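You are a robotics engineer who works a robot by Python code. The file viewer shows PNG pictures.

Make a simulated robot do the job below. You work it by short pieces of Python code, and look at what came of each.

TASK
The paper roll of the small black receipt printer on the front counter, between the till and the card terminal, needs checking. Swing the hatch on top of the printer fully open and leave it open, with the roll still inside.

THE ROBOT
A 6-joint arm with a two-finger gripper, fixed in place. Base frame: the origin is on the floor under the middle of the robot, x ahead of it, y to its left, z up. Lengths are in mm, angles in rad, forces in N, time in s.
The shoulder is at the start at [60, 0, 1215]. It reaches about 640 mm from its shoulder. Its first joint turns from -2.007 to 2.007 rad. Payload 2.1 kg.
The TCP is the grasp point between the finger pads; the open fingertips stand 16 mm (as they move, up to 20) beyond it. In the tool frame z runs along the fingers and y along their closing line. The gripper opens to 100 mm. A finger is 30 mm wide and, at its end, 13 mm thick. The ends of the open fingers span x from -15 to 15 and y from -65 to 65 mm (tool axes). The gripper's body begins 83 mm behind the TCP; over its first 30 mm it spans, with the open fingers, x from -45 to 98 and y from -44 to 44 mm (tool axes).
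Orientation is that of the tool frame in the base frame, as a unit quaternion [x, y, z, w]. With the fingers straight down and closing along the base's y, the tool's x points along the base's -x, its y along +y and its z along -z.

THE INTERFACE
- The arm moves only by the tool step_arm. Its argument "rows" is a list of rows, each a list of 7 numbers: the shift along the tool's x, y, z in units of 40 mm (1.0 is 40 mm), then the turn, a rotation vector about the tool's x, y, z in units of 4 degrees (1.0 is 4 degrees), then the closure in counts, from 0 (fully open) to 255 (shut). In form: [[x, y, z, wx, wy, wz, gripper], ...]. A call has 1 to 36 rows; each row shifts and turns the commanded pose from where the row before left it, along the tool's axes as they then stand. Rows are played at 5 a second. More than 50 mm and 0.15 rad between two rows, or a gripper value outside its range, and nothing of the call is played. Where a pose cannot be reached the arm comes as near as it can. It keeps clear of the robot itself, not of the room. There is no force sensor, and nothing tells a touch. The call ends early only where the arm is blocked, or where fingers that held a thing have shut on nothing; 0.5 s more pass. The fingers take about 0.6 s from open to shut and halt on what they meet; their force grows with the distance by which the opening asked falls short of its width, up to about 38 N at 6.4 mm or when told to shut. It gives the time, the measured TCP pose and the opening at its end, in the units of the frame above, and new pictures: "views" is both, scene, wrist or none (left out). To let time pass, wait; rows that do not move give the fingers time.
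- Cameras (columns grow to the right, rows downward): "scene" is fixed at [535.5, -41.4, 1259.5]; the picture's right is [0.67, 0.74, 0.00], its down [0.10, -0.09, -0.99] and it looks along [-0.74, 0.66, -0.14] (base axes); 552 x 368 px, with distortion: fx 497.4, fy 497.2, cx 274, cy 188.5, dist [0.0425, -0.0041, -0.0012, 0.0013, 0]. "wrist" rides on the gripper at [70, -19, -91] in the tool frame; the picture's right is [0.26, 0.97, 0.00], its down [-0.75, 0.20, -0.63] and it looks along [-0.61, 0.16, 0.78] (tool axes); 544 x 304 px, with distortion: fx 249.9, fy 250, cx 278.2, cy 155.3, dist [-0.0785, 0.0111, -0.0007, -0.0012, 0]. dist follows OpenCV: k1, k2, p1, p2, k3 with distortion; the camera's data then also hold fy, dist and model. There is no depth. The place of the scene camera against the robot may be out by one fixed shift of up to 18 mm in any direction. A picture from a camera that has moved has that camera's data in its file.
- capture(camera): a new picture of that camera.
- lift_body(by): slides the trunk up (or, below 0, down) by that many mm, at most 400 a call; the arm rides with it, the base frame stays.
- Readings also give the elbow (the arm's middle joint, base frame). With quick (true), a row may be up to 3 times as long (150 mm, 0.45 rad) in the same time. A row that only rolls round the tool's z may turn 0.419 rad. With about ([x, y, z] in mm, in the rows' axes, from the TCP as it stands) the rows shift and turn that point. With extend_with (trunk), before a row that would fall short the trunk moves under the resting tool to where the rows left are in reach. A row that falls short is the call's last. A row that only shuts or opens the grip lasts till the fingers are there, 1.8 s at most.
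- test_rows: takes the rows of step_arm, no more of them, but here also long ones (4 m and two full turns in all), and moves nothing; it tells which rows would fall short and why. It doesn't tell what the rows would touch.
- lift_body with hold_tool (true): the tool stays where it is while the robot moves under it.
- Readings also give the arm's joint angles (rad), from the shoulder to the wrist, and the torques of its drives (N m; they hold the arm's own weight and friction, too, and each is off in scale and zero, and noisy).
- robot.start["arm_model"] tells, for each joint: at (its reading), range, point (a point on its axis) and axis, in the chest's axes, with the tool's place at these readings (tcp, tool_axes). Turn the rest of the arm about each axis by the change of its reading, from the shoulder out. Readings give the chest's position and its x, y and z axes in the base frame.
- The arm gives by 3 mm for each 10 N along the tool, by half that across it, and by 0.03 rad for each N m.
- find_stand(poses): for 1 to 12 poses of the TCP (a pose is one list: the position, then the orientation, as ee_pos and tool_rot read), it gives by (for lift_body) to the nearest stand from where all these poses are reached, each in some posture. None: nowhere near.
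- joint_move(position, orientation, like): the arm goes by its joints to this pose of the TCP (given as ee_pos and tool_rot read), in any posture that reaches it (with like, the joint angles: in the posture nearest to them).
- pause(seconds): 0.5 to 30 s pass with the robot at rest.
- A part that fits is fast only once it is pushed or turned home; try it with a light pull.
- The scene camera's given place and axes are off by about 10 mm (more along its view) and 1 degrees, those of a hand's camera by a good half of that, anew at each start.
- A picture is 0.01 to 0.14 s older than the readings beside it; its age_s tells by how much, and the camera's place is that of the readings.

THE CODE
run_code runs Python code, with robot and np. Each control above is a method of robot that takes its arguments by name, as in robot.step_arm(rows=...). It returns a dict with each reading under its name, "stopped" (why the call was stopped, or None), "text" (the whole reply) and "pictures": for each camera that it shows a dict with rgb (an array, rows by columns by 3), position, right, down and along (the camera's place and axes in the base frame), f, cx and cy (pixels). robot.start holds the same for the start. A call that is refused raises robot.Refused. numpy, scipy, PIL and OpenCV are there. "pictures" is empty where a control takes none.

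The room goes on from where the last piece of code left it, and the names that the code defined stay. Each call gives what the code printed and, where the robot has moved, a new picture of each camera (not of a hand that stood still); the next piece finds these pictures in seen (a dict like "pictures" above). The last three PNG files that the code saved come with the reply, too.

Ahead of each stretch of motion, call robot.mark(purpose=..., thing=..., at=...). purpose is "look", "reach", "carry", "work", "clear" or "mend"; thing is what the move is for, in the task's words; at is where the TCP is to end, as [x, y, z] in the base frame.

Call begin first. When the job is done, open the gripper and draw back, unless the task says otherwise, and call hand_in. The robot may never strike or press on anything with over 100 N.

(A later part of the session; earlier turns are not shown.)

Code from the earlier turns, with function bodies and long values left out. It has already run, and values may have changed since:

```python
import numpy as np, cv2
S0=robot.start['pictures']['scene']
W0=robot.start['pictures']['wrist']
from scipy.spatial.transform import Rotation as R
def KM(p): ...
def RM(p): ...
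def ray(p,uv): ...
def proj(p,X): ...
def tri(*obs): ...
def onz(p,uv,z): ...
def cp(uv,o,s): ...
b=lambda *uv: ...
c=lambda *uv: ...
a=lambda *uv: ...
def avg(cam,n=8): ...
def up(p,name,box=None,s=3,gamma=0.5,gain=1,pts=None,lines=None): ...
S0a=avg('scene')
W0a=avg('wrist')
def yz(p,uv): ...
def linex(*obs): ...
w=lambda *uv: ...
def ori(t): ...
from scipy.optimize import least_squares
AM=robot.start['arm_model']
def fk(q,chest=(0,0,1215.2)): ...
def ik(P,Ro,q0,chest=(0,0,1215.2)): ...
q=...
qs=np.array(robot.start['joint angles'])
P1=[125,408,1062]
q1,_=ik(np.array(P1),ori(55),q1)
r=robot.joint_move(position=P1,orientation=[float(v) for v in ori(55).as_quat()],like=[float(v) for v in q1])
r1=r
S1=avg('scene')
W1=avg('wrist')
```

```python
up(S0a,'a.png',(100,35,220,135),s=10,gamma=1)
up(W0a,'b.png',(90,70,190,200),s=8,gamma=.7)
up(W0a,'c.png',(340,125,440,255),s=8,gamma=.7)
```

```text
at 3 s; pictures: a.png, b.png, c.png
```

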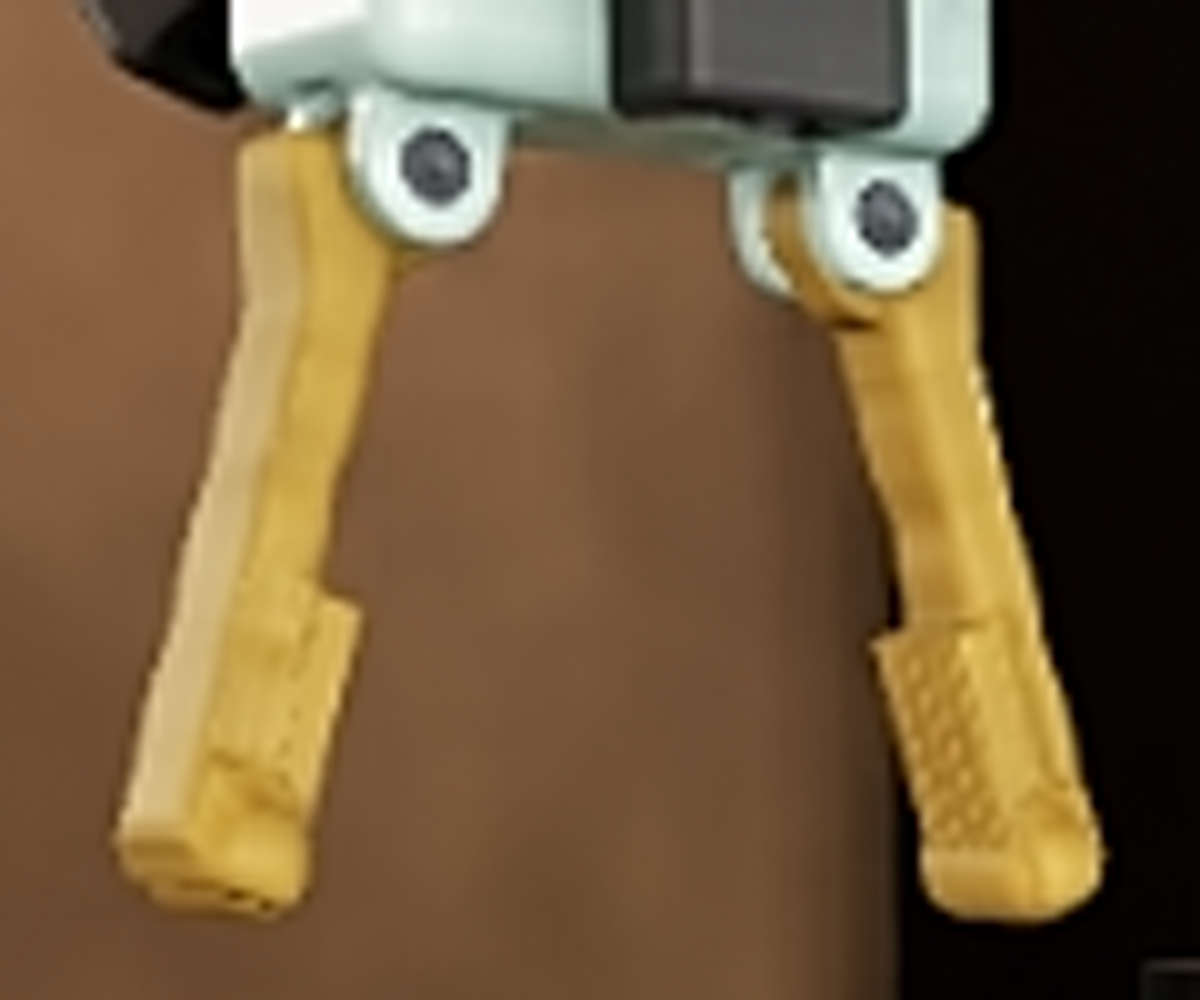

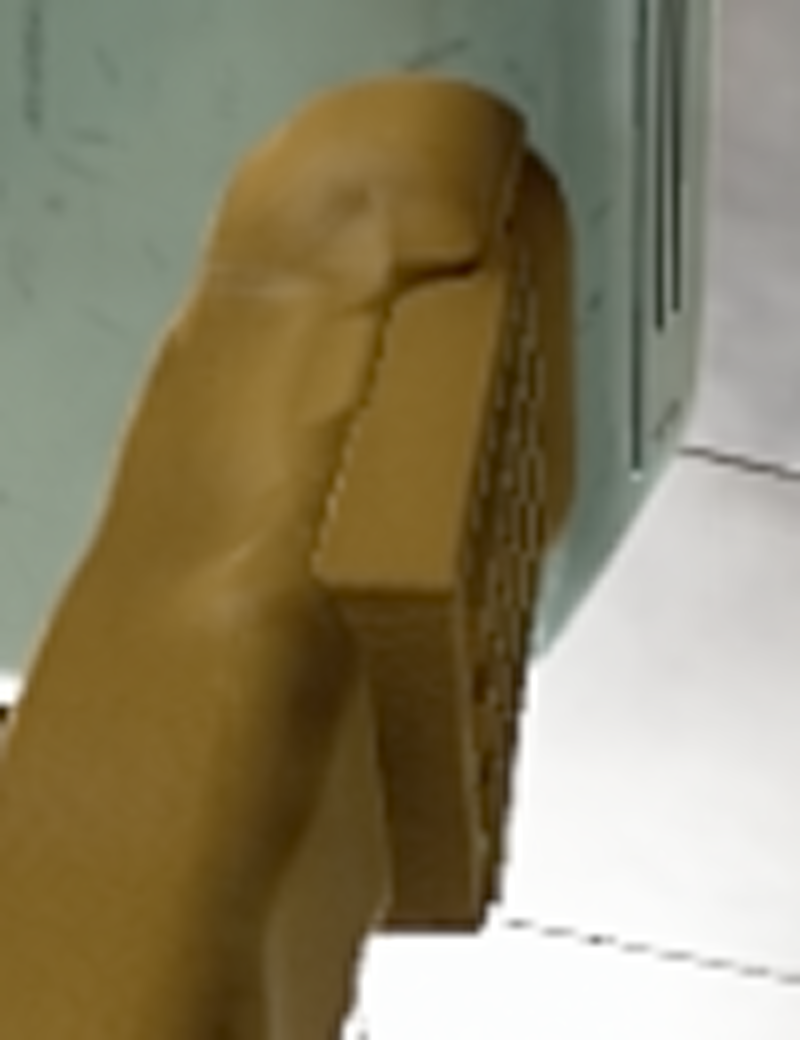

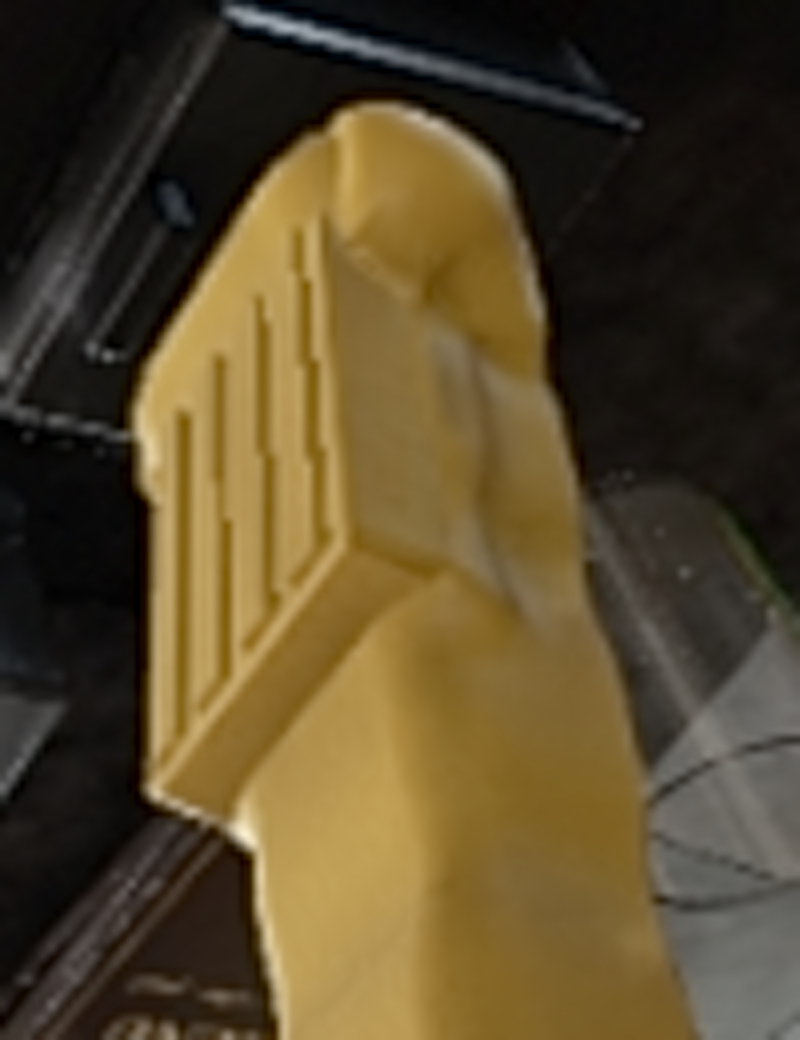

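```python
r0=robot.start
def pose(r): return np.array(r['ee_pos'],float),R.from_quat(r['tool_rot'])
def adj(p,d):
    M=RM(p);U,_,Vt=np.linalg.svd(M);M=U@Vt
    q=dict(p);q['position']=p['position']+M@d[:3];M=M@R.from_rotvec(np.radians(d[3:])).as_matrix()
    q['right'],q['down'],q['along']=M.T;return q
sb=lambda *uv:cp(uv,(305,280),10);w0=lambda *uv:cp(uv,(325,100),12);w1=lambda *uv:cp(uv,(190,0),8)
sf=lambda *uv:cp(uv,(100,35),10);s1=lambda *uv:cp(uv,(260,200),7);wl=lambda *uv:cp(uv,(90,70),8);wu=lambda *uv:cp(uv,(340,125),8)
names=dict(xc=126,yF=474,zT=989,yaw=0,hw=58,L=107,tu=3,tt=7,th=18,tw=19,px=12,py=45,pz=-18,hx=-17,hy=33,hz=-75)
def lidpt(m,x,u,v): return np.array([m['xc'],m['yF'],m['zT']])+R.from_euler('z',m['yaw'],degrees=True).apply([x,u,v])
F={'FL':lambda m:lidpt(m,-m['hw'],0,0),'FR':lambda m:lidpt(m,m['hw'],0,0),'BL':lambda m:lidpt(m,-m['hw'],m['L'],0),'BR':lambda m:lidpt(m,m['hw'],m['L'],0),
'tFL':lambda m:lidpt(m,-m['tw'],m['tu'],m['th']),'tFR':lambda m:lidpt(m,m['tw'],m['tu'],m['th']),'tBR':lambda m:lidpt(m,m['tw'],m['tu']+m['tt'],m['th']),
'bFL':lambda m:lidpt(m,-m['tw'],m['tu'],0.5),'bFR':lambda m:lidpt(m,m['tw'],m['tu'],0.5)}
def pad(r,sx,sy): return lambda m:pose(r)[0]+pose(r)[1].apply([sx*m['px'],sy*m['py'],m['pz']])
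def pin(r,sy): return lambda m:pose(r)[0]+pose(r)[1].apply([m['hx'],sy*m['hy'],m['hz']])
OBS=[]
for k,uv in dict(FL=(182,287),FR=(850,545),BR=(1285,340),BL=(625,122),tFL=(392,212),tFR=(612,290),tBR=(645,272),bFR=(607,418)).items(): OBS.append(('s',S0,F[k],sb(*uv),.7))
for k,uv in dict(FL=(520,315),BL=(1135,487),FR=(188,912),tFR=(320,828),tFL=(445,628)).items(): OBS.append(('w',W0,F[k],w0(*uv),.7))
for k,uv in dict(FR=(338,1042),BR=(845,820),tFL=(668,385),tFR=(568,802),tBR=(622,792),bFR=(418,718),bFL=(495,292)).items(): OBS.append(('w',W1,F[k],w1(*uv),.7))
OBS+=[('w',W0,pad(r0,1,-1),wl(455,588),.7),('w',W0,pad(r0,-1,-1),wl(485,930),.7),('w',W0,pad(r0,1,1),wu(347,538),.7),('w',W0,pad(r0,-1,1),wu(150,795),.7),
('s',S0,pad(r0,-1,-1),sf(360,605),1),('s',S0,pad(r0,1,1),sf(875,640),1),('s',S0,pad(r0,-1,1),sf(965,635),1.5),('s',S0,pin(r0,-1),sf(436,166),.7),('s',S0,pin(r0,1),sf(886,216),.7),
('s',S1,pad(r1,-1,-1),s1(342,737),1),('s',S1,pad(r1,-1,1),s1(542,305),1),('s',S1,pad(r1,1,1),s1(458,288),1),('s',S1,pin(r1,-1),s1(201,571),.7),('s',S1,pin(r1,1),s1(362,227),.7)]
FREE={'cash':[('s',S0,a(500,688)),('w',W0,w(1057,45))],'cake':[('s',S0,a(578,670)),('w',W0,w(1190,88))],'waffle':[('s',S0,a(648,652)),('w',W0,w(1308,131))],
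'tillFR':[('s',S0,a(487,745)),('w',W0,w(893,145))],'tillBR':[('s',S0,a(845,655)),('w',W0,w(1442,319))],
'bodyBR':[('s',S0,sb(800,780)),('w',W0,w0(135,770)),('w',W1,w1(100,880))],
'disp':[('w',W0,c(505,885)),('w',W1,w(697,717))]}
def ba():
    keys=list(names);fk_=list(FREE)
    x0=np.r_[np.zeros(12),[names[k] for k in keys],np.concatenate([tri(*[(p,uv) for _,p,uv in FREE[k]])[0] for k in fk_])]
    def f(x):
        D={'s':x[:6],'w':x[6:12]};m=dict(zip(keys,x[12:]));res=[x[:6]/[10,10,14,.8,.8,.8],x[6:12]/[3.5,3.5,5,.45,.45,.45]]
        for c_,p,fn,uv,sg in OBS: res.append((proj(adj(p,D[c_]),fn(m))[0]-uv)/sg)
        X=x[12+len(keys):].reshape(-1,3)
        for k,Xk in zip(fk_,X):
            for c_,p,uv in FREE[k]: res.append((proj(adj(p,D[c_]),Xk)[0]-uv)/1.2)
        return np.concatenate(res)
    s=least_squares(f,x0,loss='soft_l1');sd=np.sqrt(np.diag(np.linalg.inv(s.jac.T@s.jac)))
    print('cams',s.x[:12].round(2));print({k:(round(v,1),round(e,1)) for k,v,e in zip(keys,s.x[12:].tolist(),sd[12:].tolist())});print(s.fun.round(1))
    print(dict(zip(fk_,s.x[12+len(keys):].reshape(-1,3).round(1).tolist())))
    return s.x[:6],s.x[6:12],dict(zip(keys,s.x[12:]))
DS,DW,M=ba()
```

```text
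cams [-6.900e+00 -1.000e-02 -1.179e+01  1.700e-01 -3.000e-01 -5.700e-01
  4.650e+00  1.090e+00  3.920e+00  5.600e-01 -2.300e-01 -4.200e-01]
{'xc': (120.5, 0.8), 'yF': (470.8, 1.8), 'zT': (990.8, 1.1), 'yaw': (-0.1, 0.3), 'hw': (58.9, 0.5), 'L': (105.1, 1.4), 'tu': (1.0, 0.8), 'tt': (7.5, 1.0), 'th': (20.5, 0.6), 'tw': (19.5, 0.3), 'px': (10.3, 0.2), 'py': (43.0, 0.6), 'pz': (-22.9, 1.7), 'hx': (-13.0, 1.4), 'hy': (32.1, 0.5), 'hz': (-76.2, 1.9)}
[-0.7 -0.  -0.8  0.2 -0.4 -0.7  1.3  0.3  0.8  1.2 -0.5 -0.9 -0.5 -1.6
 -0.1 -1.6  0.3 -0.5 -0.2 -0.1 -0.   0.2  0.2  0.3  0.4  1.   0.3  2.3
  0.1  1.7 -0.3  0.5  0.2 -0.4  0.5 -1.  -0.7 -0.2  0.1  1.2 -0.1 -0.3
  1.7 -0.4  0.7  0.8 -0.3 -0.7 -1.2 -1.2 -0.5  0.4  0.2  0.  -0.2  0.2
 -0.1 -0.   0.1 -0.2 -0.   0.1 -0.3 -0.1 -0.7 -0.   0.3  0.   0.4  0.2
 -0.   0.9  0.  -0.  -0.  -0.6 -0.4 -0.2  0.1  0.   0.2 -0.1 -0.1 -0.1
  0.  -0.  -0.  -0.  -0.3  0.2  0.2  0.2 -0.7  0.2  0.5  0.4  0.3 -0.3
 -0.2 -0.3 -0.  -0.   0.5 -0.8 -0.   0.3 -0.1  0.   0.  -0. ]
{'cash': [-94.0, 359.7, 1024.9], 'cake': [-95.1, 420.3, 1024.4], 'waffle': [-95.1, 479.1, 1025.4], 'tillFR': [-35.9, 310.8, 1015.5], 'tillBR': [-35.5, 616.8, 1012.1], 'bodyBR': [175.9, 466.9, 957.2], 'disp': [382.7, 506.9, 996.6]}
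at 3 s; pictures: none, as the robot has not moved
```

```python
CMD=[np.array(P1,float),ori(55)]
def mkrows(wps):
    P,Ro=CMD;rows=[]
    for Pn,Rn,g in wps:
        rows.append([float(v) for v in np.r_[Ro.inv().apply(np.array(Pn)-P)/40,np.degrees((Ro.inv()*Rn).as_rotvec())/4,g]]);P,Ro=np.array(Pn,float),Rn
    return rows
def go(wps,**k):
    r=robot.step_arm(rows=mkrows(wps),**k);CMD[:]=[np.array(wps[-1][0],float),wps[-1][1]]
    print(r['text']);P,Ro=pose(r);print('cmd',CMD[0].round(1),'err',(P-CMD[0]).round(1),np.degrees((Ro*CMD[1].inv()).as_rotvec()).round(2));return r
def tipc(op,s):
    y=op/2+7;return np.array([0,s*y,-76+np.sqrt(88.7**2-(y-32)**2)])
P2=np.array([120.5,471-7-7,1005])-ori(62).apply(tipc(20,1));print(P2)
wps=[]
for s in [.12,.32,.55,.76,.92,1]:
    sz=1-(1-s)**1.3
    P=CMD[0]+(P2-CMD[0])*[s,s,sz];wps.append((P,ori(55+7*s),204))
wps=[(CMD[0]+(P2-CMD[0])*.02,ori(55.1),204),(CMD[0]+(P2-CMD[0])*.06,ori(55.4),204)]+wps
print(robot.test_rows(rows=mkrows(wps))['text'])
robot.mark(purpose='reach',thing='hatch of the receipt printer',at=P2.tolist())
r2=go(wps)
S2=avg('scene');W2=avg('wrist')
def model(m,ang=0,hinge=None):
    def T(x,u,v):
        if ang:
            hu,hv=hinge or (m['L'],-4);c_,s_=np.cos(np.radians(ang)),np.sin(np.radians(ang));du,dv=u-hu,v-hv;u,v=hu+c_*du+s_*dv,hv-s_*du+c_*dv
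        return lidpt(m,x,u,v)
    h,L,tw,tu,th=m['hw'],m['L'],m['tw'],m['tu'],m['th']
    return [[T(-h,0,0),T(h,0,0),T(h,L,0),T(-h,L,0),T(-h,0,0)],[T(-tw,tu,0),T(-tw,tu,th),T(tw,tu,th),T(tw,tu,0)]]
def tips(r):
    P,Ro=pose(r);return [[P+Ro.apply(tipc(r['opening'],s)+[x,7*np.cos(t),7*np.sin(t)]) for t in np.linspace(0,2*np.pi,20)] for s in(1,-1) for x in(-12,12)]
up(adj(S2,DS),'b.png',(260,250,445,368),s=7,gamma=.6,gain=1.2,lines=model(M)+tips(r2))
up(adj(W2,DW),'c.png',(190,30,390,200),s=6,gamma=.55,gain=1.5,lines=model(M)+tips(r2))
up(W2,'d.png',(190,30,390,200),s=6,gamma=.55,gain=2)
```

```text
[120.5        438.93353226 995.35242043]
every row is in reach
time_s: 5.2
ee_pos: [121.2, 439.6, 994.7]
tool_rot: [-0.001, 0.857, 0.515, 0.0]
opening: 19.9
joint angles: [-1.328, 1.051, 0.0, 2.004, -0.255, -0.997, 1.595]
joint torques: [0.02, -7.95, 0.56, -2.1, -0.03, -1.02, 0.15]
elbow: [108.2, 195.5, 1295.0]
joints allow a turn about the tool's z of: [1.396, -4.538]
trunk travel left (down, up): [-850.0, 140.0]
chest position: [-0.2, 0.3, 1215.2]
chest axes: [[1.0, 0.0, 0.0001], [0.0, 1.0, -0.0003], [-0.0001, 0.0003, 1.0]]
cmd [120.5 438.9 995.4] err [ 0.7  0.7 -0.7] [ 0.01 -0.06  0.1 ]
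at 5 s; pictures: scene, wrist, b.png, c.png, d.png
```

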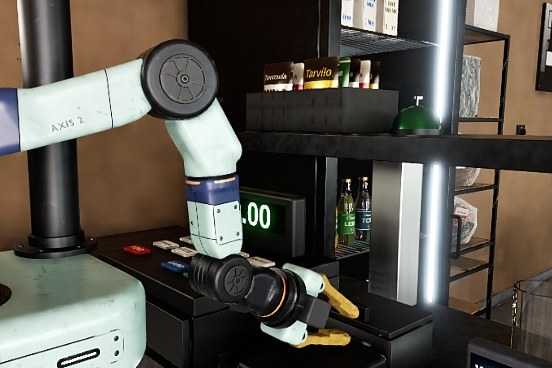

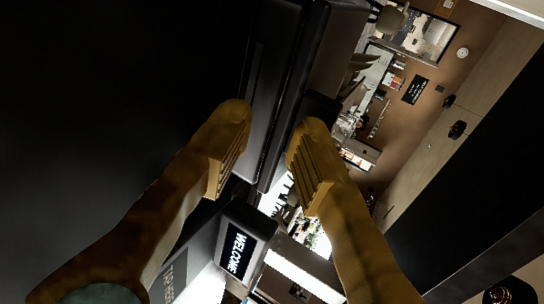

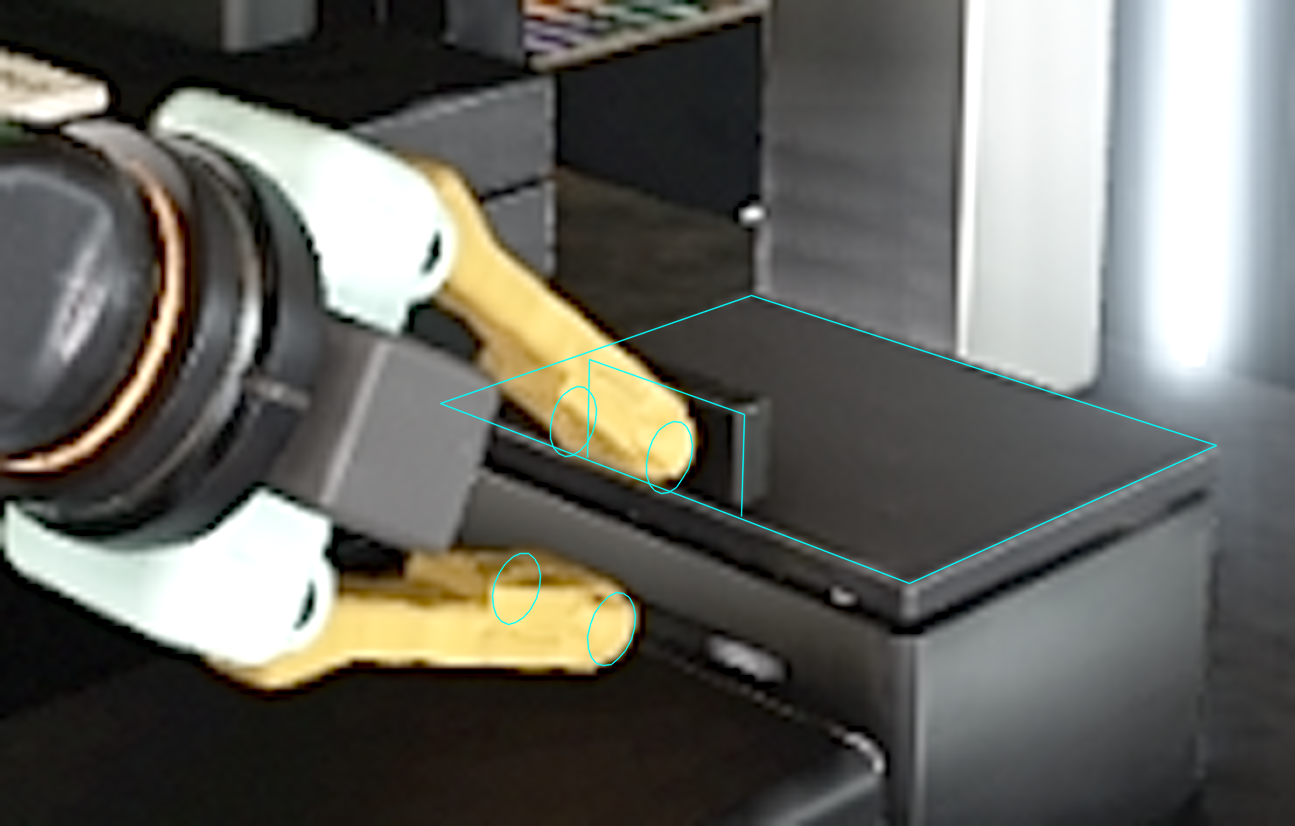

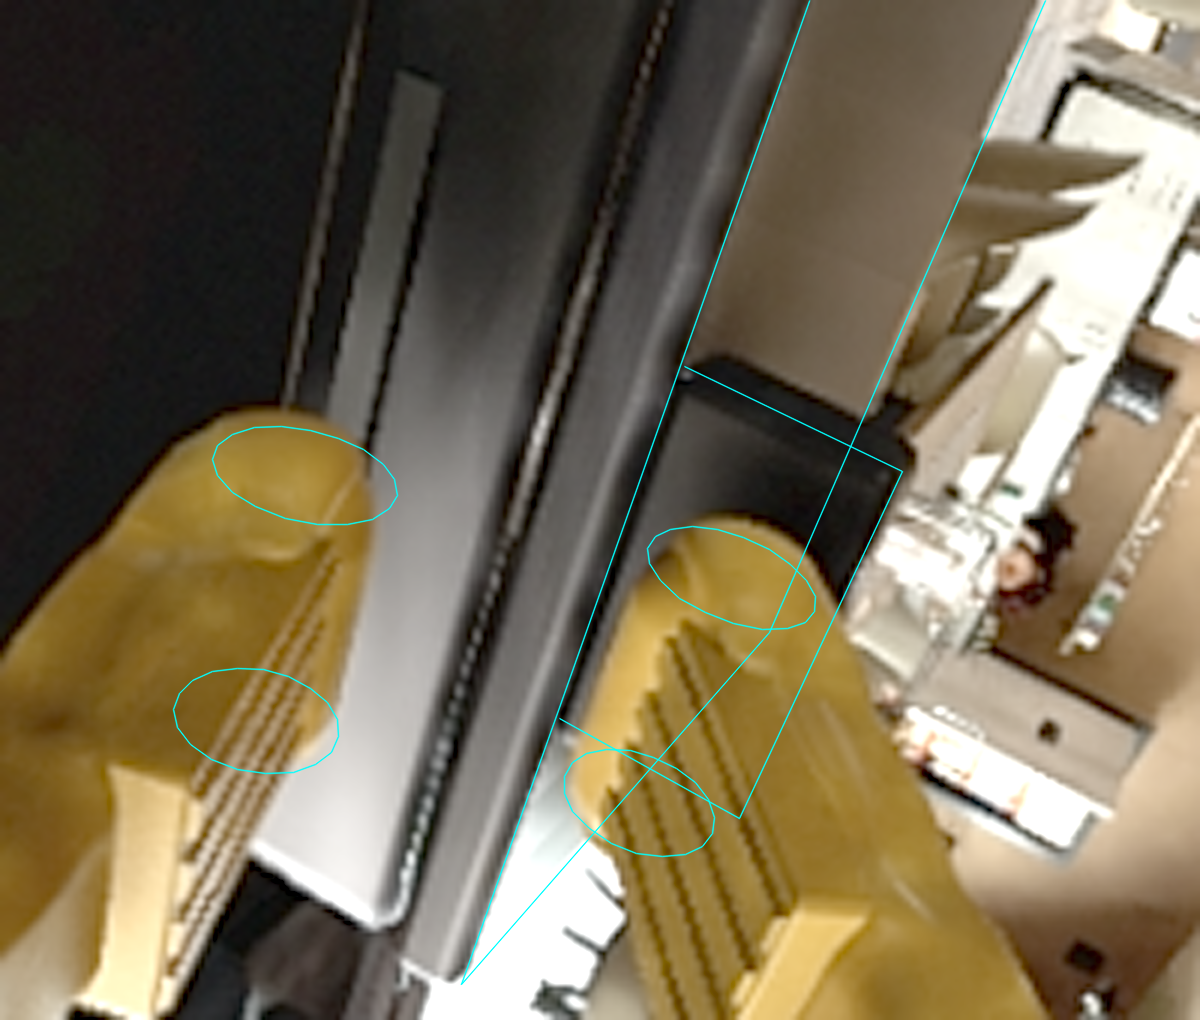

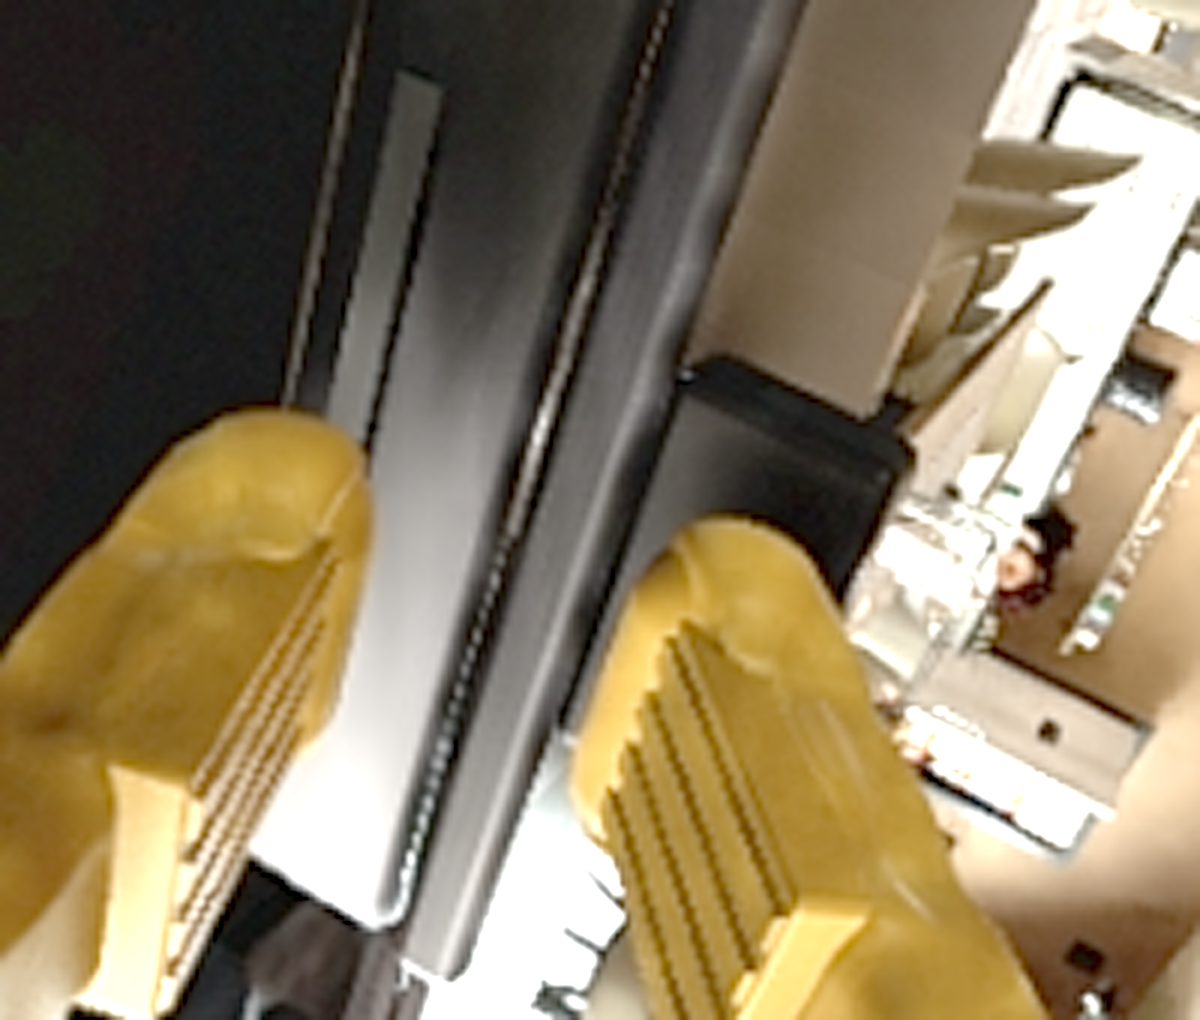

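```python
def tipc(op,s):
    y=op/2+8.3;return np.array([0,s*y,-76+np.sqrt(88.7**2-(y-32)**2)])
P3=np.array([120.5,471-7+2,1004.5])-ori(62).apply(tipc(20,1))
robot.mark(purpose='reach',thing='hatch of the receipt printer',at=P3.tolist())
r3=go([(P2+(P3-P2)*s,ori(62),204) for s in(.55,.85,1)])
def look(r,ang=0,hinge=None,box=(260,230,465,368)):
    S=avg('scene',4);W=avg('wrist',6)
    up(adj(S,DS),'b.png',box,s=6,gamma=.6,gain=1.2,lines=model(M,ang,hinge)+tips(r))
    up(adj(W,DW),'c.png',(190,30,390,200),s=6,gamma=.55,gain=1.5,lines=model(M,ang,hinge)+tips(r))
    return S,W
S3,W3=look(r3)
```

```text
time_s: 6.1
ee_pos: [120.5, 445.7, 995.0]
tool_rot: [0.0, 0.857, 0.515, 0.0]
opening: 19.7
joint angles: [-1.337, 1.065, 0.0, 1.958, -0.251, -0.963, 1.604]
joint torques: [-0.55, -8.95, 0.48, -3.18, 0.01, -1.42, 0.14]
elbow: [108.7, 198.8, 1294.7]
joints allow a turn about the tool's z of: [1.396, -4.538]
trunk travel left (down, up): [-850.0, 140.0]
chest position: [0.3, -1.7, 1214.2]
chest axes: [[1.0, -0.0001, 0.0], [0.0001, 1.0, 0.0015], [0.0, -0.0015, 1.0]]
cmd [120.5 447.1 993.8] err [ 0.  -1.4  1.2] [0.01 0.   0.  ]
at 6 s; pictures: scene, wrist, b.png, c.png
```

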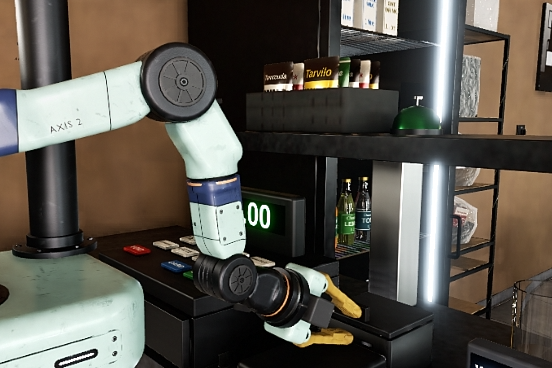

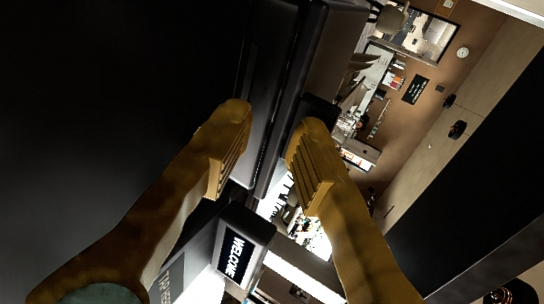

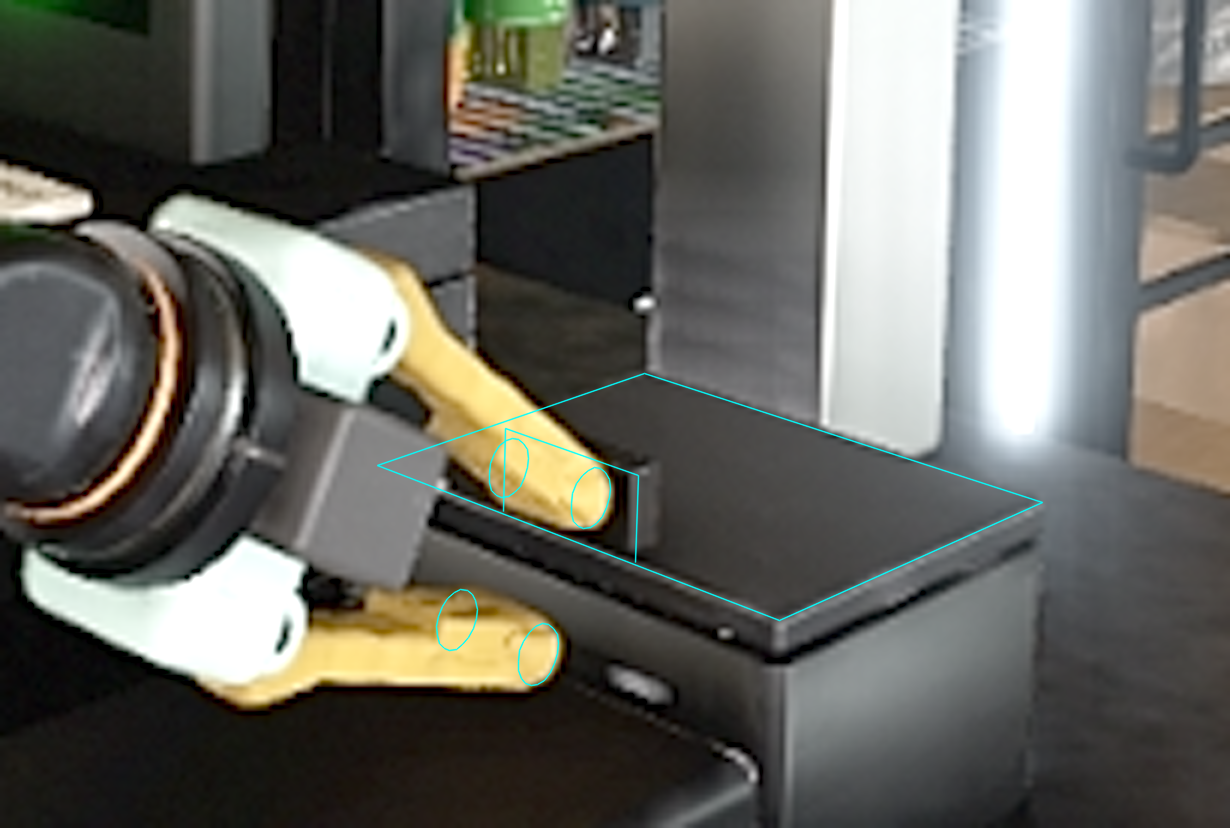

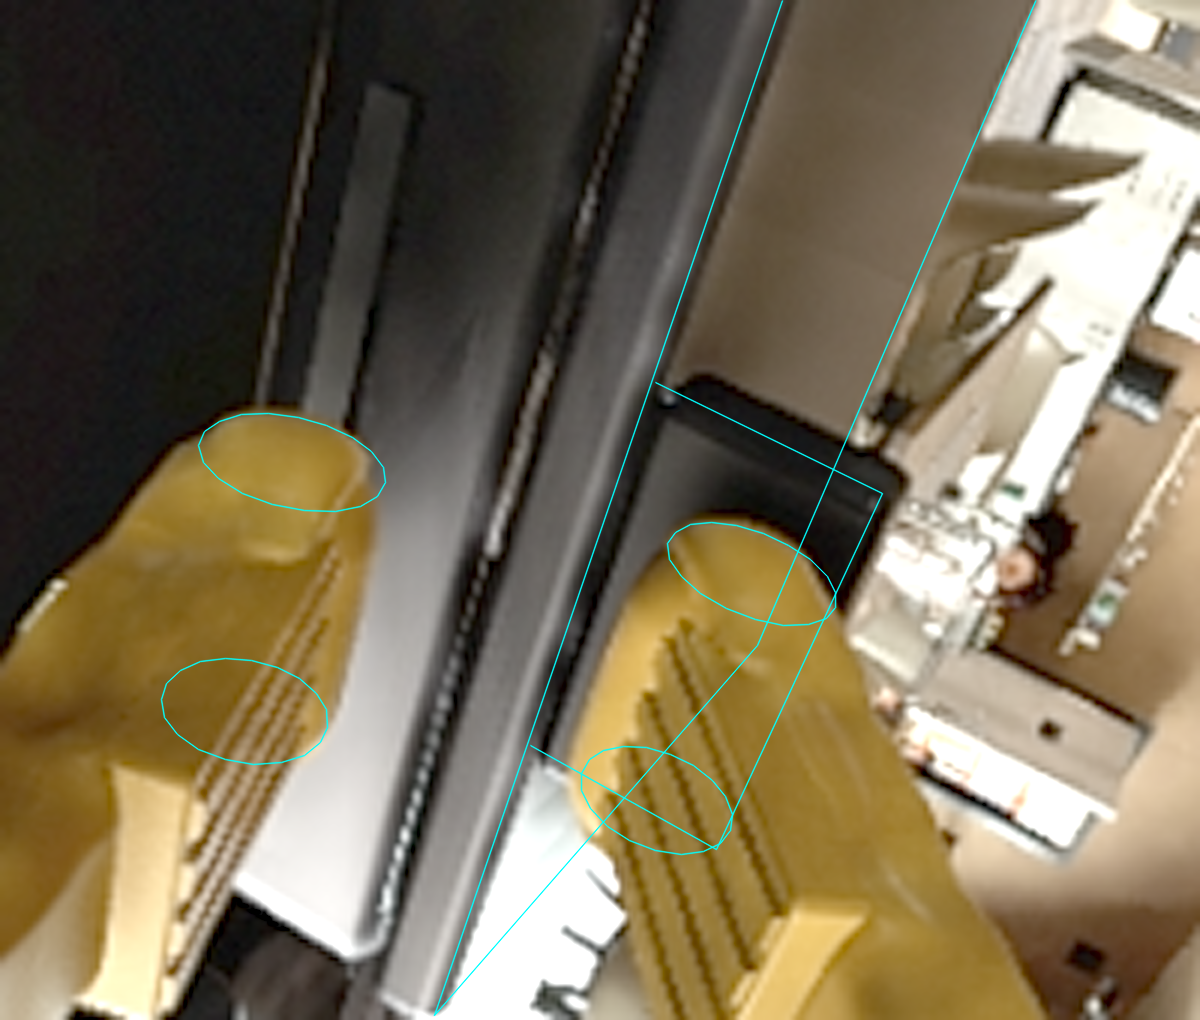

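```python
H=np.array([576.,986.])
def lidw(u,v,ang,H_=None):
    H_=H if H_ is None else H_
    d=np.array([M['yF']+u,M['zT']+v])-H_;c_,s_=np.cos(np.radians(ang)),np.sin(np.radians(ang))
    return np.array([120.5,H_[0]+c_*d[0]+s_*d[1],H_[1]-s_*d[0]+c_*d[1]])
def wpU(ang,t,pre,op=20):
    v=13.7-7*np.radians(ang+t-62)
    return (lidw(-6.5+pre,v,ang)-ori(t).apply(tipc(op,1)),ori(t),204)
wps=[wpU(an,62+an*.5,pre) for an,pre in [(1.5,2.8),(5,3.2),(10,3.2),(15,3.2),(20,3.2),(25,3.2),(29.5,3.2),(32,3.2)]]
for P,Ro,g in wps: print(P.round(1),(P+Ro.apply(tipc(20,-1))).round(1))
print(robot.test_rows(rows=mkrows(wps))['text'])
robot.mark(purpose='work',thing='hatch of the receipt printer',at=wps[-1][0].tolist())
r4=go(wps)
S4,W4=look(r4,32,(H[0]-M['yF'],H[1]-M['zT']))
```

```text
[120.5 448.9 996.1] [120.5 450.9 974.5]
[ 120.5  451.1 1001.4] [120.5 453.7 979.9]
[ 120.5  454.2 1008.9] [120.5 457.8 987.5]
[ 120.5  458.  1016.2] [120.5 462.5 995. ]
[ 120.5  462.4 1023.2] [ 120.5  467.8 1002.2]
[ 120.5  467.5 1029.9] [ 120.5  473.8 1009.2]
[ 120.5  472.5 1035.6] [ 120.5  479.6 1015.2]
[ 120.5  475.5 1038.7] [ 120.5  483.1 1018.4]
every row is in reach
time_s: 8.0
ee_pos: [119.0, 471.1, 1041.7]
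tool_rot: [0.002, 0.776, 0.631, 0.002]
opening: 20.2
joint angles: [-1.344, 1.126, 0.0, 1.89, -0.23, -1.241, 1.6]
joint torques: [-0.23, -7.05, 0.77, -2.41, -0.11, -0.45, 0.18]
elbow: [107.6, 205.8, 1282.6]
joints allow a turn about the tool's z of: [1.396, -4.538]
trunk travel left (down, up): [-850.0, 140.0]
chest position: [-0.4, -2.1, 1213.8]
chest axes: [[1.0, 0.0, 0.0002], [0.0, 1.0, 0.0025], [-0.0002, -0.0025, 1.0]]
cmd [ 120.5  475.5 1038.7] err [-1.5 -4.4  3. ] [ 0.23 -0.03 -0.32]
at 8 s; pictures: scene, wrist, b.png, c.png
```

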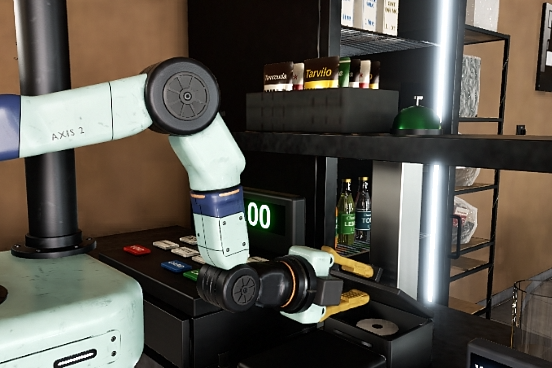

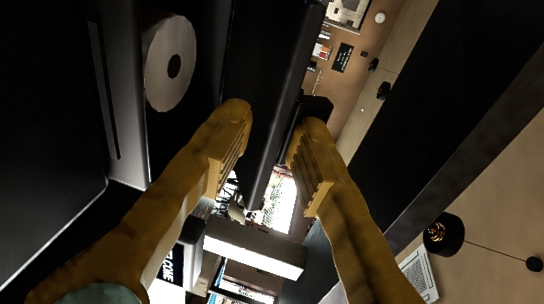

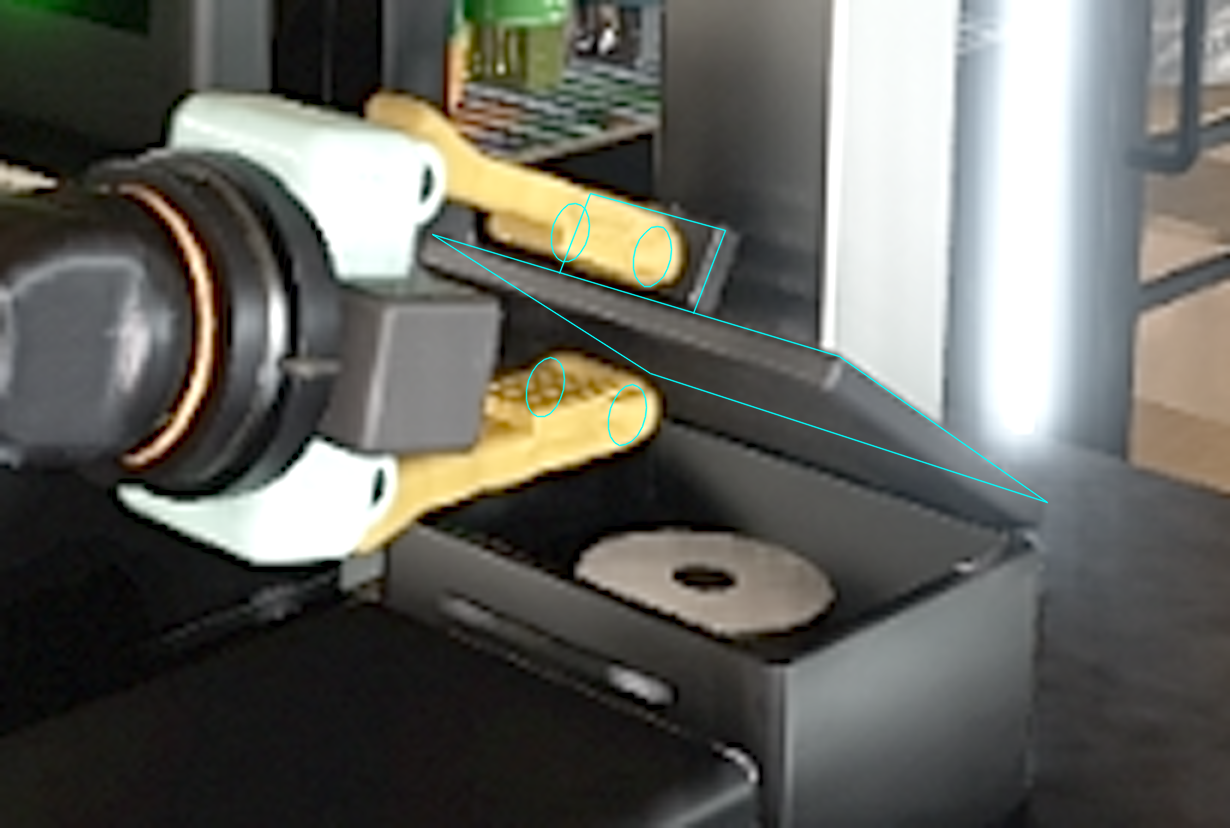

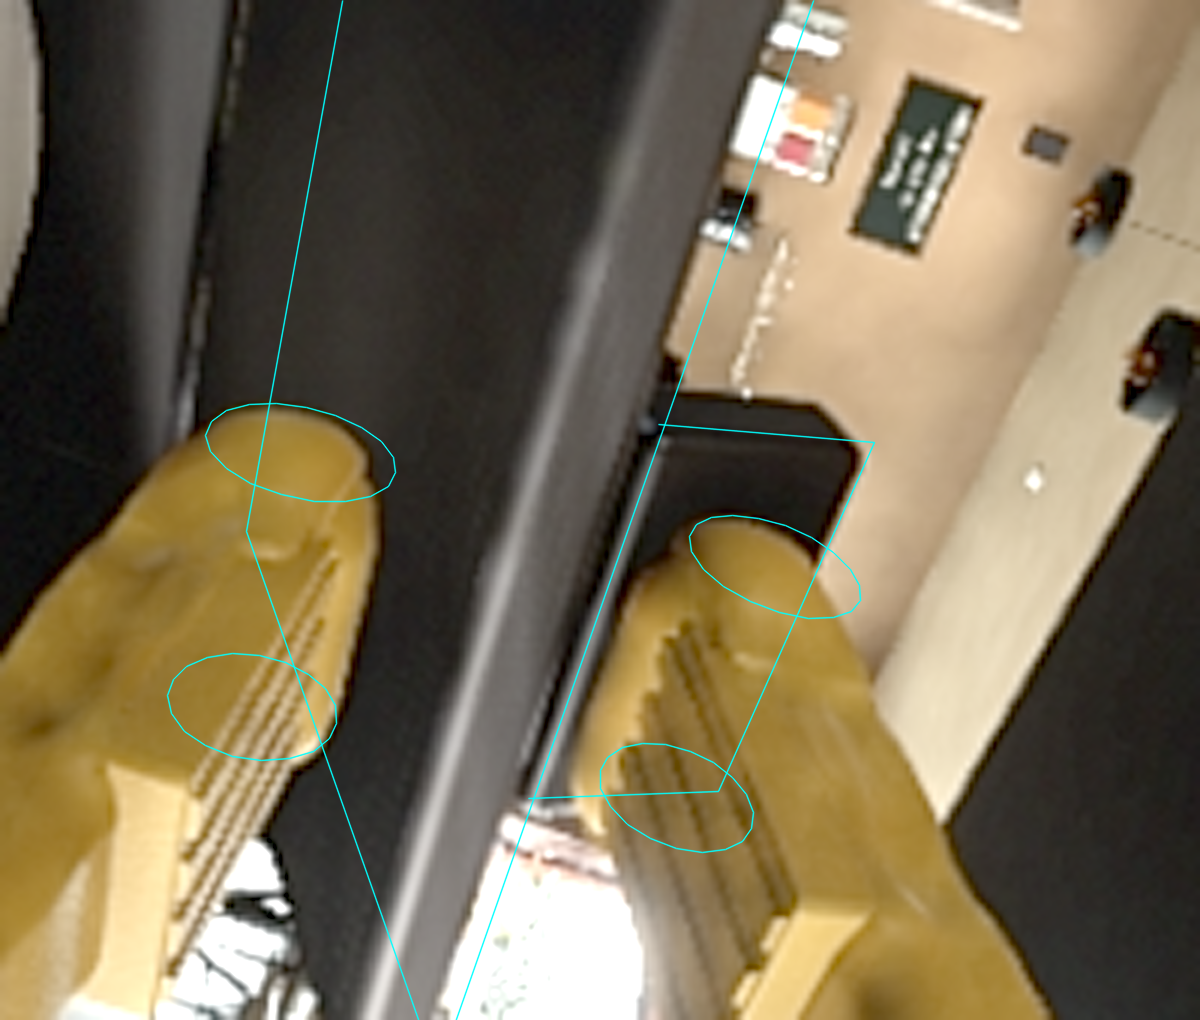

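```python
H=np.array([575.,989.5])
def wpL(ang,t,u=19,v=-15): return (lidw(u,v,ang)-ori(t).apply(tipc(20,-1)),ori(t),204)
wps=[wpU(34.5,79,3.8),wpU(40,80.5,2.8),wpU(46,82,2.5),wpU(52,83,2.0),wpL(58,83,20,-18)]+[wpL(an,t) for an,t in [(63,83),(70,83),(77,82.5),(83,82),(88,81.5),(92,81)]]
print(CMD[0].round(1))
for P,Ro,g in wps: print(P.round(1),(P+Ro.apply(tipc(20,-1))).round(1))
print(robot.test_rows(rows=mkrows(wps+[wpL(an,80) for an in(100,110,120)]))['text'])
robot.mark(purpose='work',thing='hatch of the receipt printer',at=wps[-1][0].tolist())
r5=go(wps)
S5,W5=look(r5,92,(H[0]-M['yF'],H[1]-M['zT']),box=(290,200,495,368))
```

```text
[ 120.5  475.5 1038.7]
[ 120.5  476.9 1041.4] [ 120.5  484.9 1021.3]
[ 120.5  482.9 1048.7] [ 120.5  491.4 1028.7]
[ 120.5  490.8 1055.6] [ 120.5  499.7 1035.9]
[ 120.5  499.1 1062.1] [ 120.5  508.4 1042.5]
[ 120.5  506.9 1071.6] [ 120.5  516.2 1052. ]
[ 120.5  514.8 1078.7] [ 120.5  524.1 1059.2]
[ 120.5  523.6 1084.4] [ 120.5  533.  1064.8]
[ 120.5  533.3 1089.1] [ 120.5  542.5 1069.4]
[ 120.5  542.  1092.1] [ 120.5  551.  1072.4]
[ 120.5  549.5 1094. ] [ 120.5  558.3 1074.1]
[ 120.5  555.6 1095. ] [ 120.5  564.2 1075.1]
every row is in reach
time_s: 10.5
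ee_pos: [120.2, 541.2, 1092.5]
tool_rot: [0.0, 0.767, 0.642, -0.001]
opening: 21.0
joint angles: [-1.391, 1.101, 0.0, 1.506, -0.237, -0.862, 1.695]
joint torques: [0.04, -19.45, 0.56, -12.53, 0.65, -4.55, 0.14]
elbow: [96.7, 204.6, 1286.3]
joints allow a turn about the tool's z of: [1.222, -4.712]
trunk travel left (down, up): [-850.0, 140.0]
chest position: [0.3, -8.9, 1214.3]
chest axes: [[1.0, -0.0007, 0.0001], [0.0007, 1.0, 0.0074], [-0.0001, -0.0074, 1.0]]
cmd [ 120.5  555.6 1095. ] err [ -0.3 -14.4  -2.5] [-1.14  0.09  0.07]
at 10 s; pictures: scene, wrist, b.png, c.png
```

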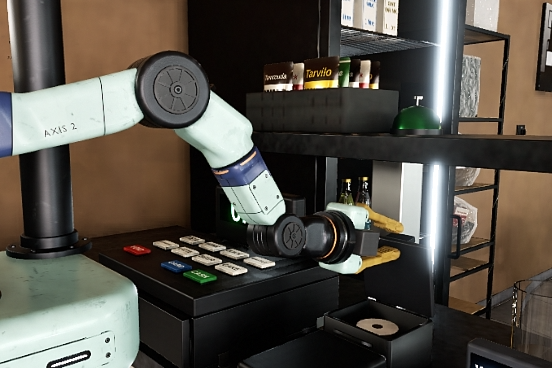

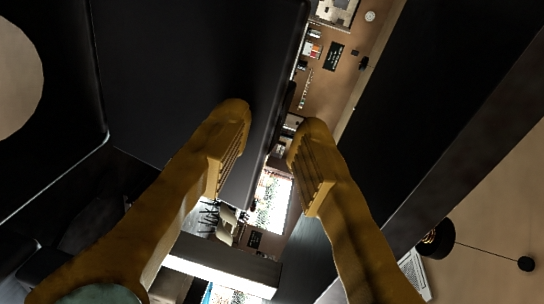

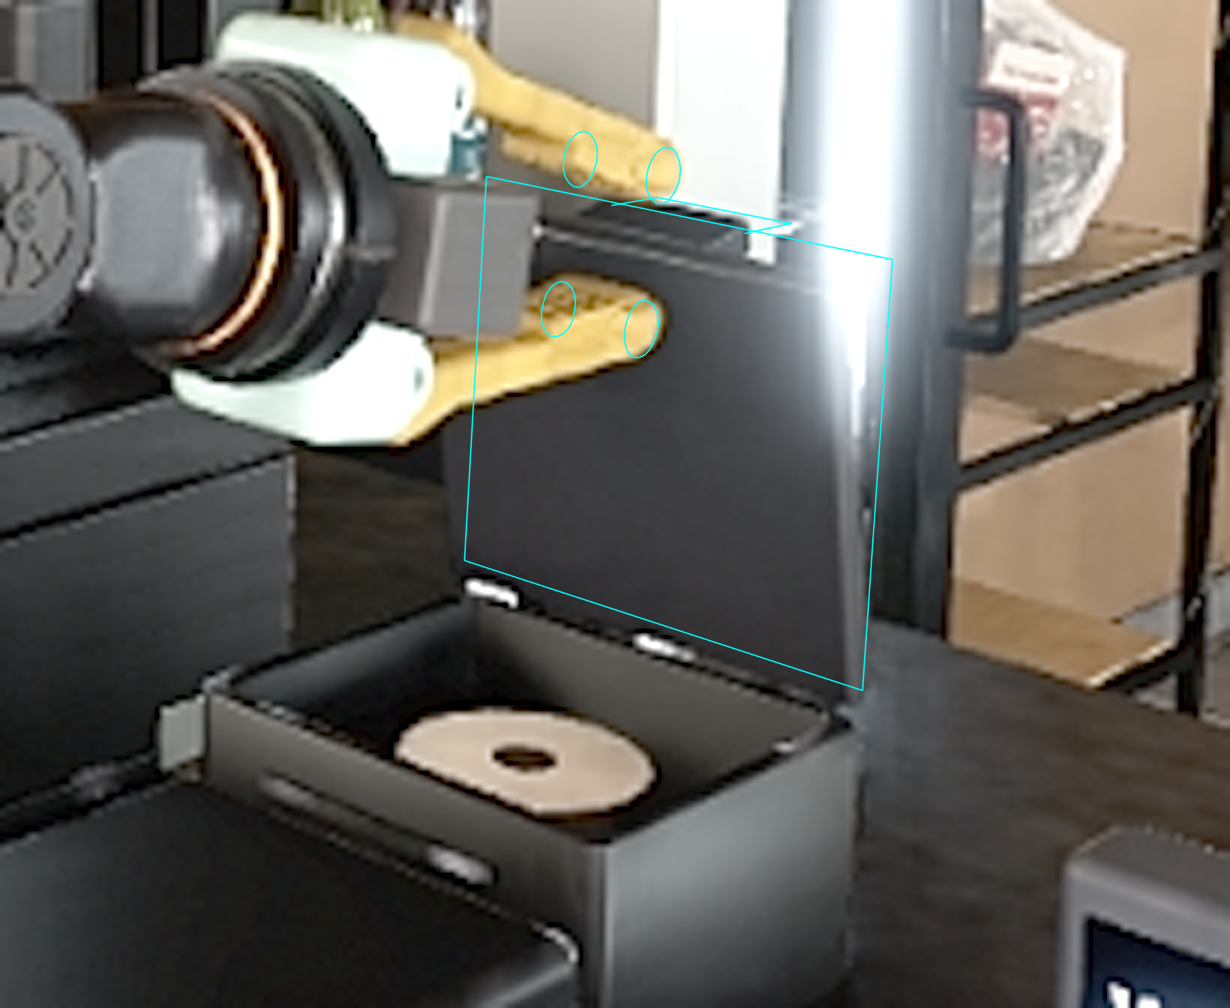

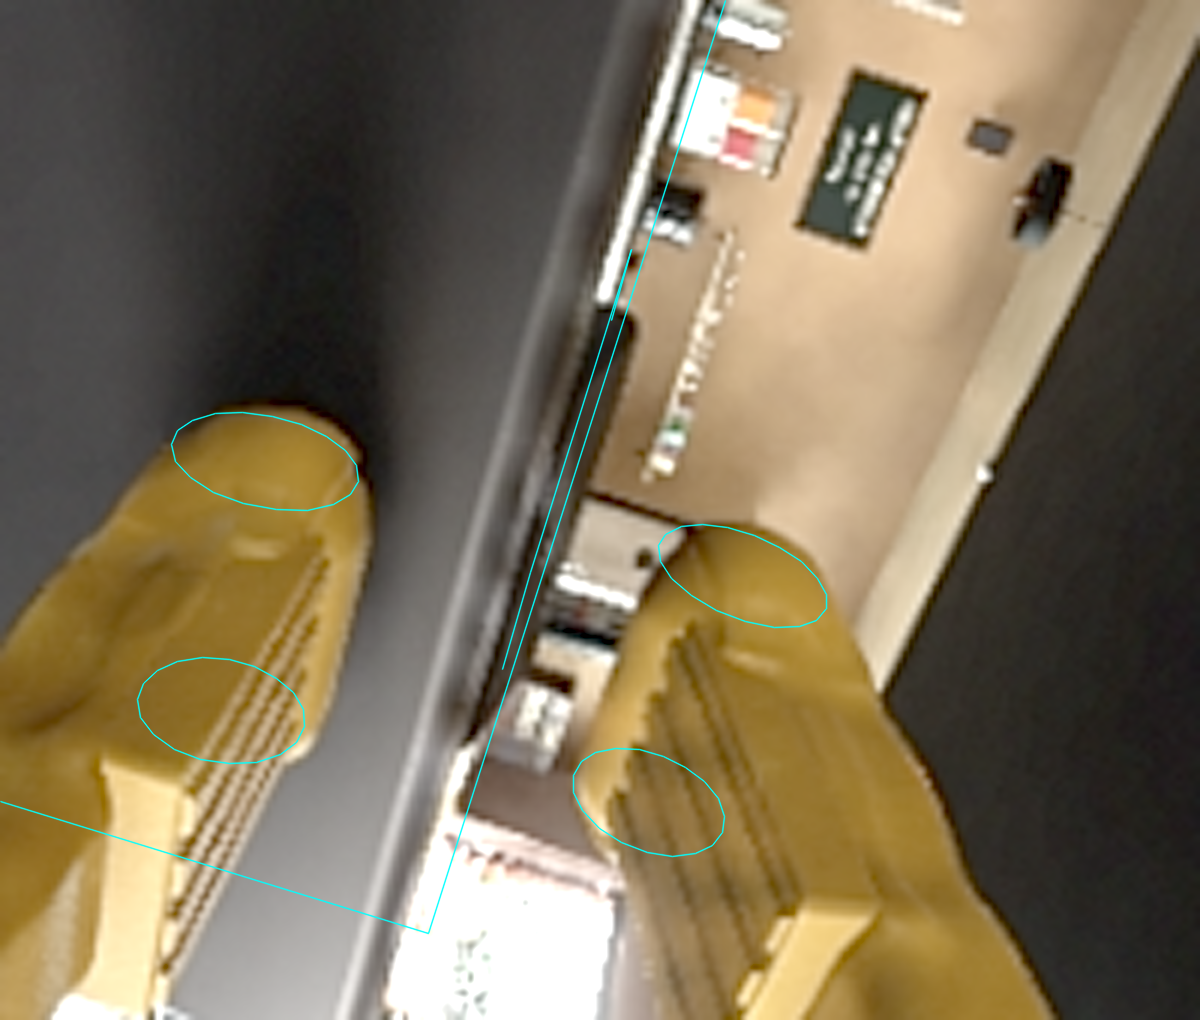

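```python
wps=[wpL(85,81),wpL(78,81),wpL(72,81)]
robot.mark(purpose='clear',thing='hatch of the receipt printer',at=wps[-1][0].tolist())
r6=go(wps)
S6,W6=look(r6,80,(H[0]-M['yF'],H[1]-M['zT']),box=(290,200,495,368))
up(W6,'d.png',s=3,gamma=.5)
```

```text
time_s: 11.4
ee_pos: [121.0, 526.9, 1086.6]
tool_rot: [-0.001, 0.761, 0.648, -0.001]
opening: 20.3
joint angles: [-1.377, 1.07, 0.0, 1.649, -0.23, -0.998, 1.667]
joint torques: [0.42, -9.18, 0.52, -3.31, -0.04, -1.15, 0.17]
elbow: [99.9, 202.9, 1293.9]
joints allow a turn about the tool's z of: [1.222, -4.538]
trunk travel left (down, up): [-850.0, 140.0]
chest position: [-0.2, 0.7, 1214.2]
chest axes: [[1.0, 0.0006, 0.0001], [-0.0006, 1.0, 0.0002], [-0.0001, -0.0002, 1.0]]
cmd [ 120.5  527.  1086.2] err [ 0.5 -0.1  0.4] [-0.17  0.01  0.16]
at 11 s; pictures: scene, wrist, b.png, c.png, d.png
```

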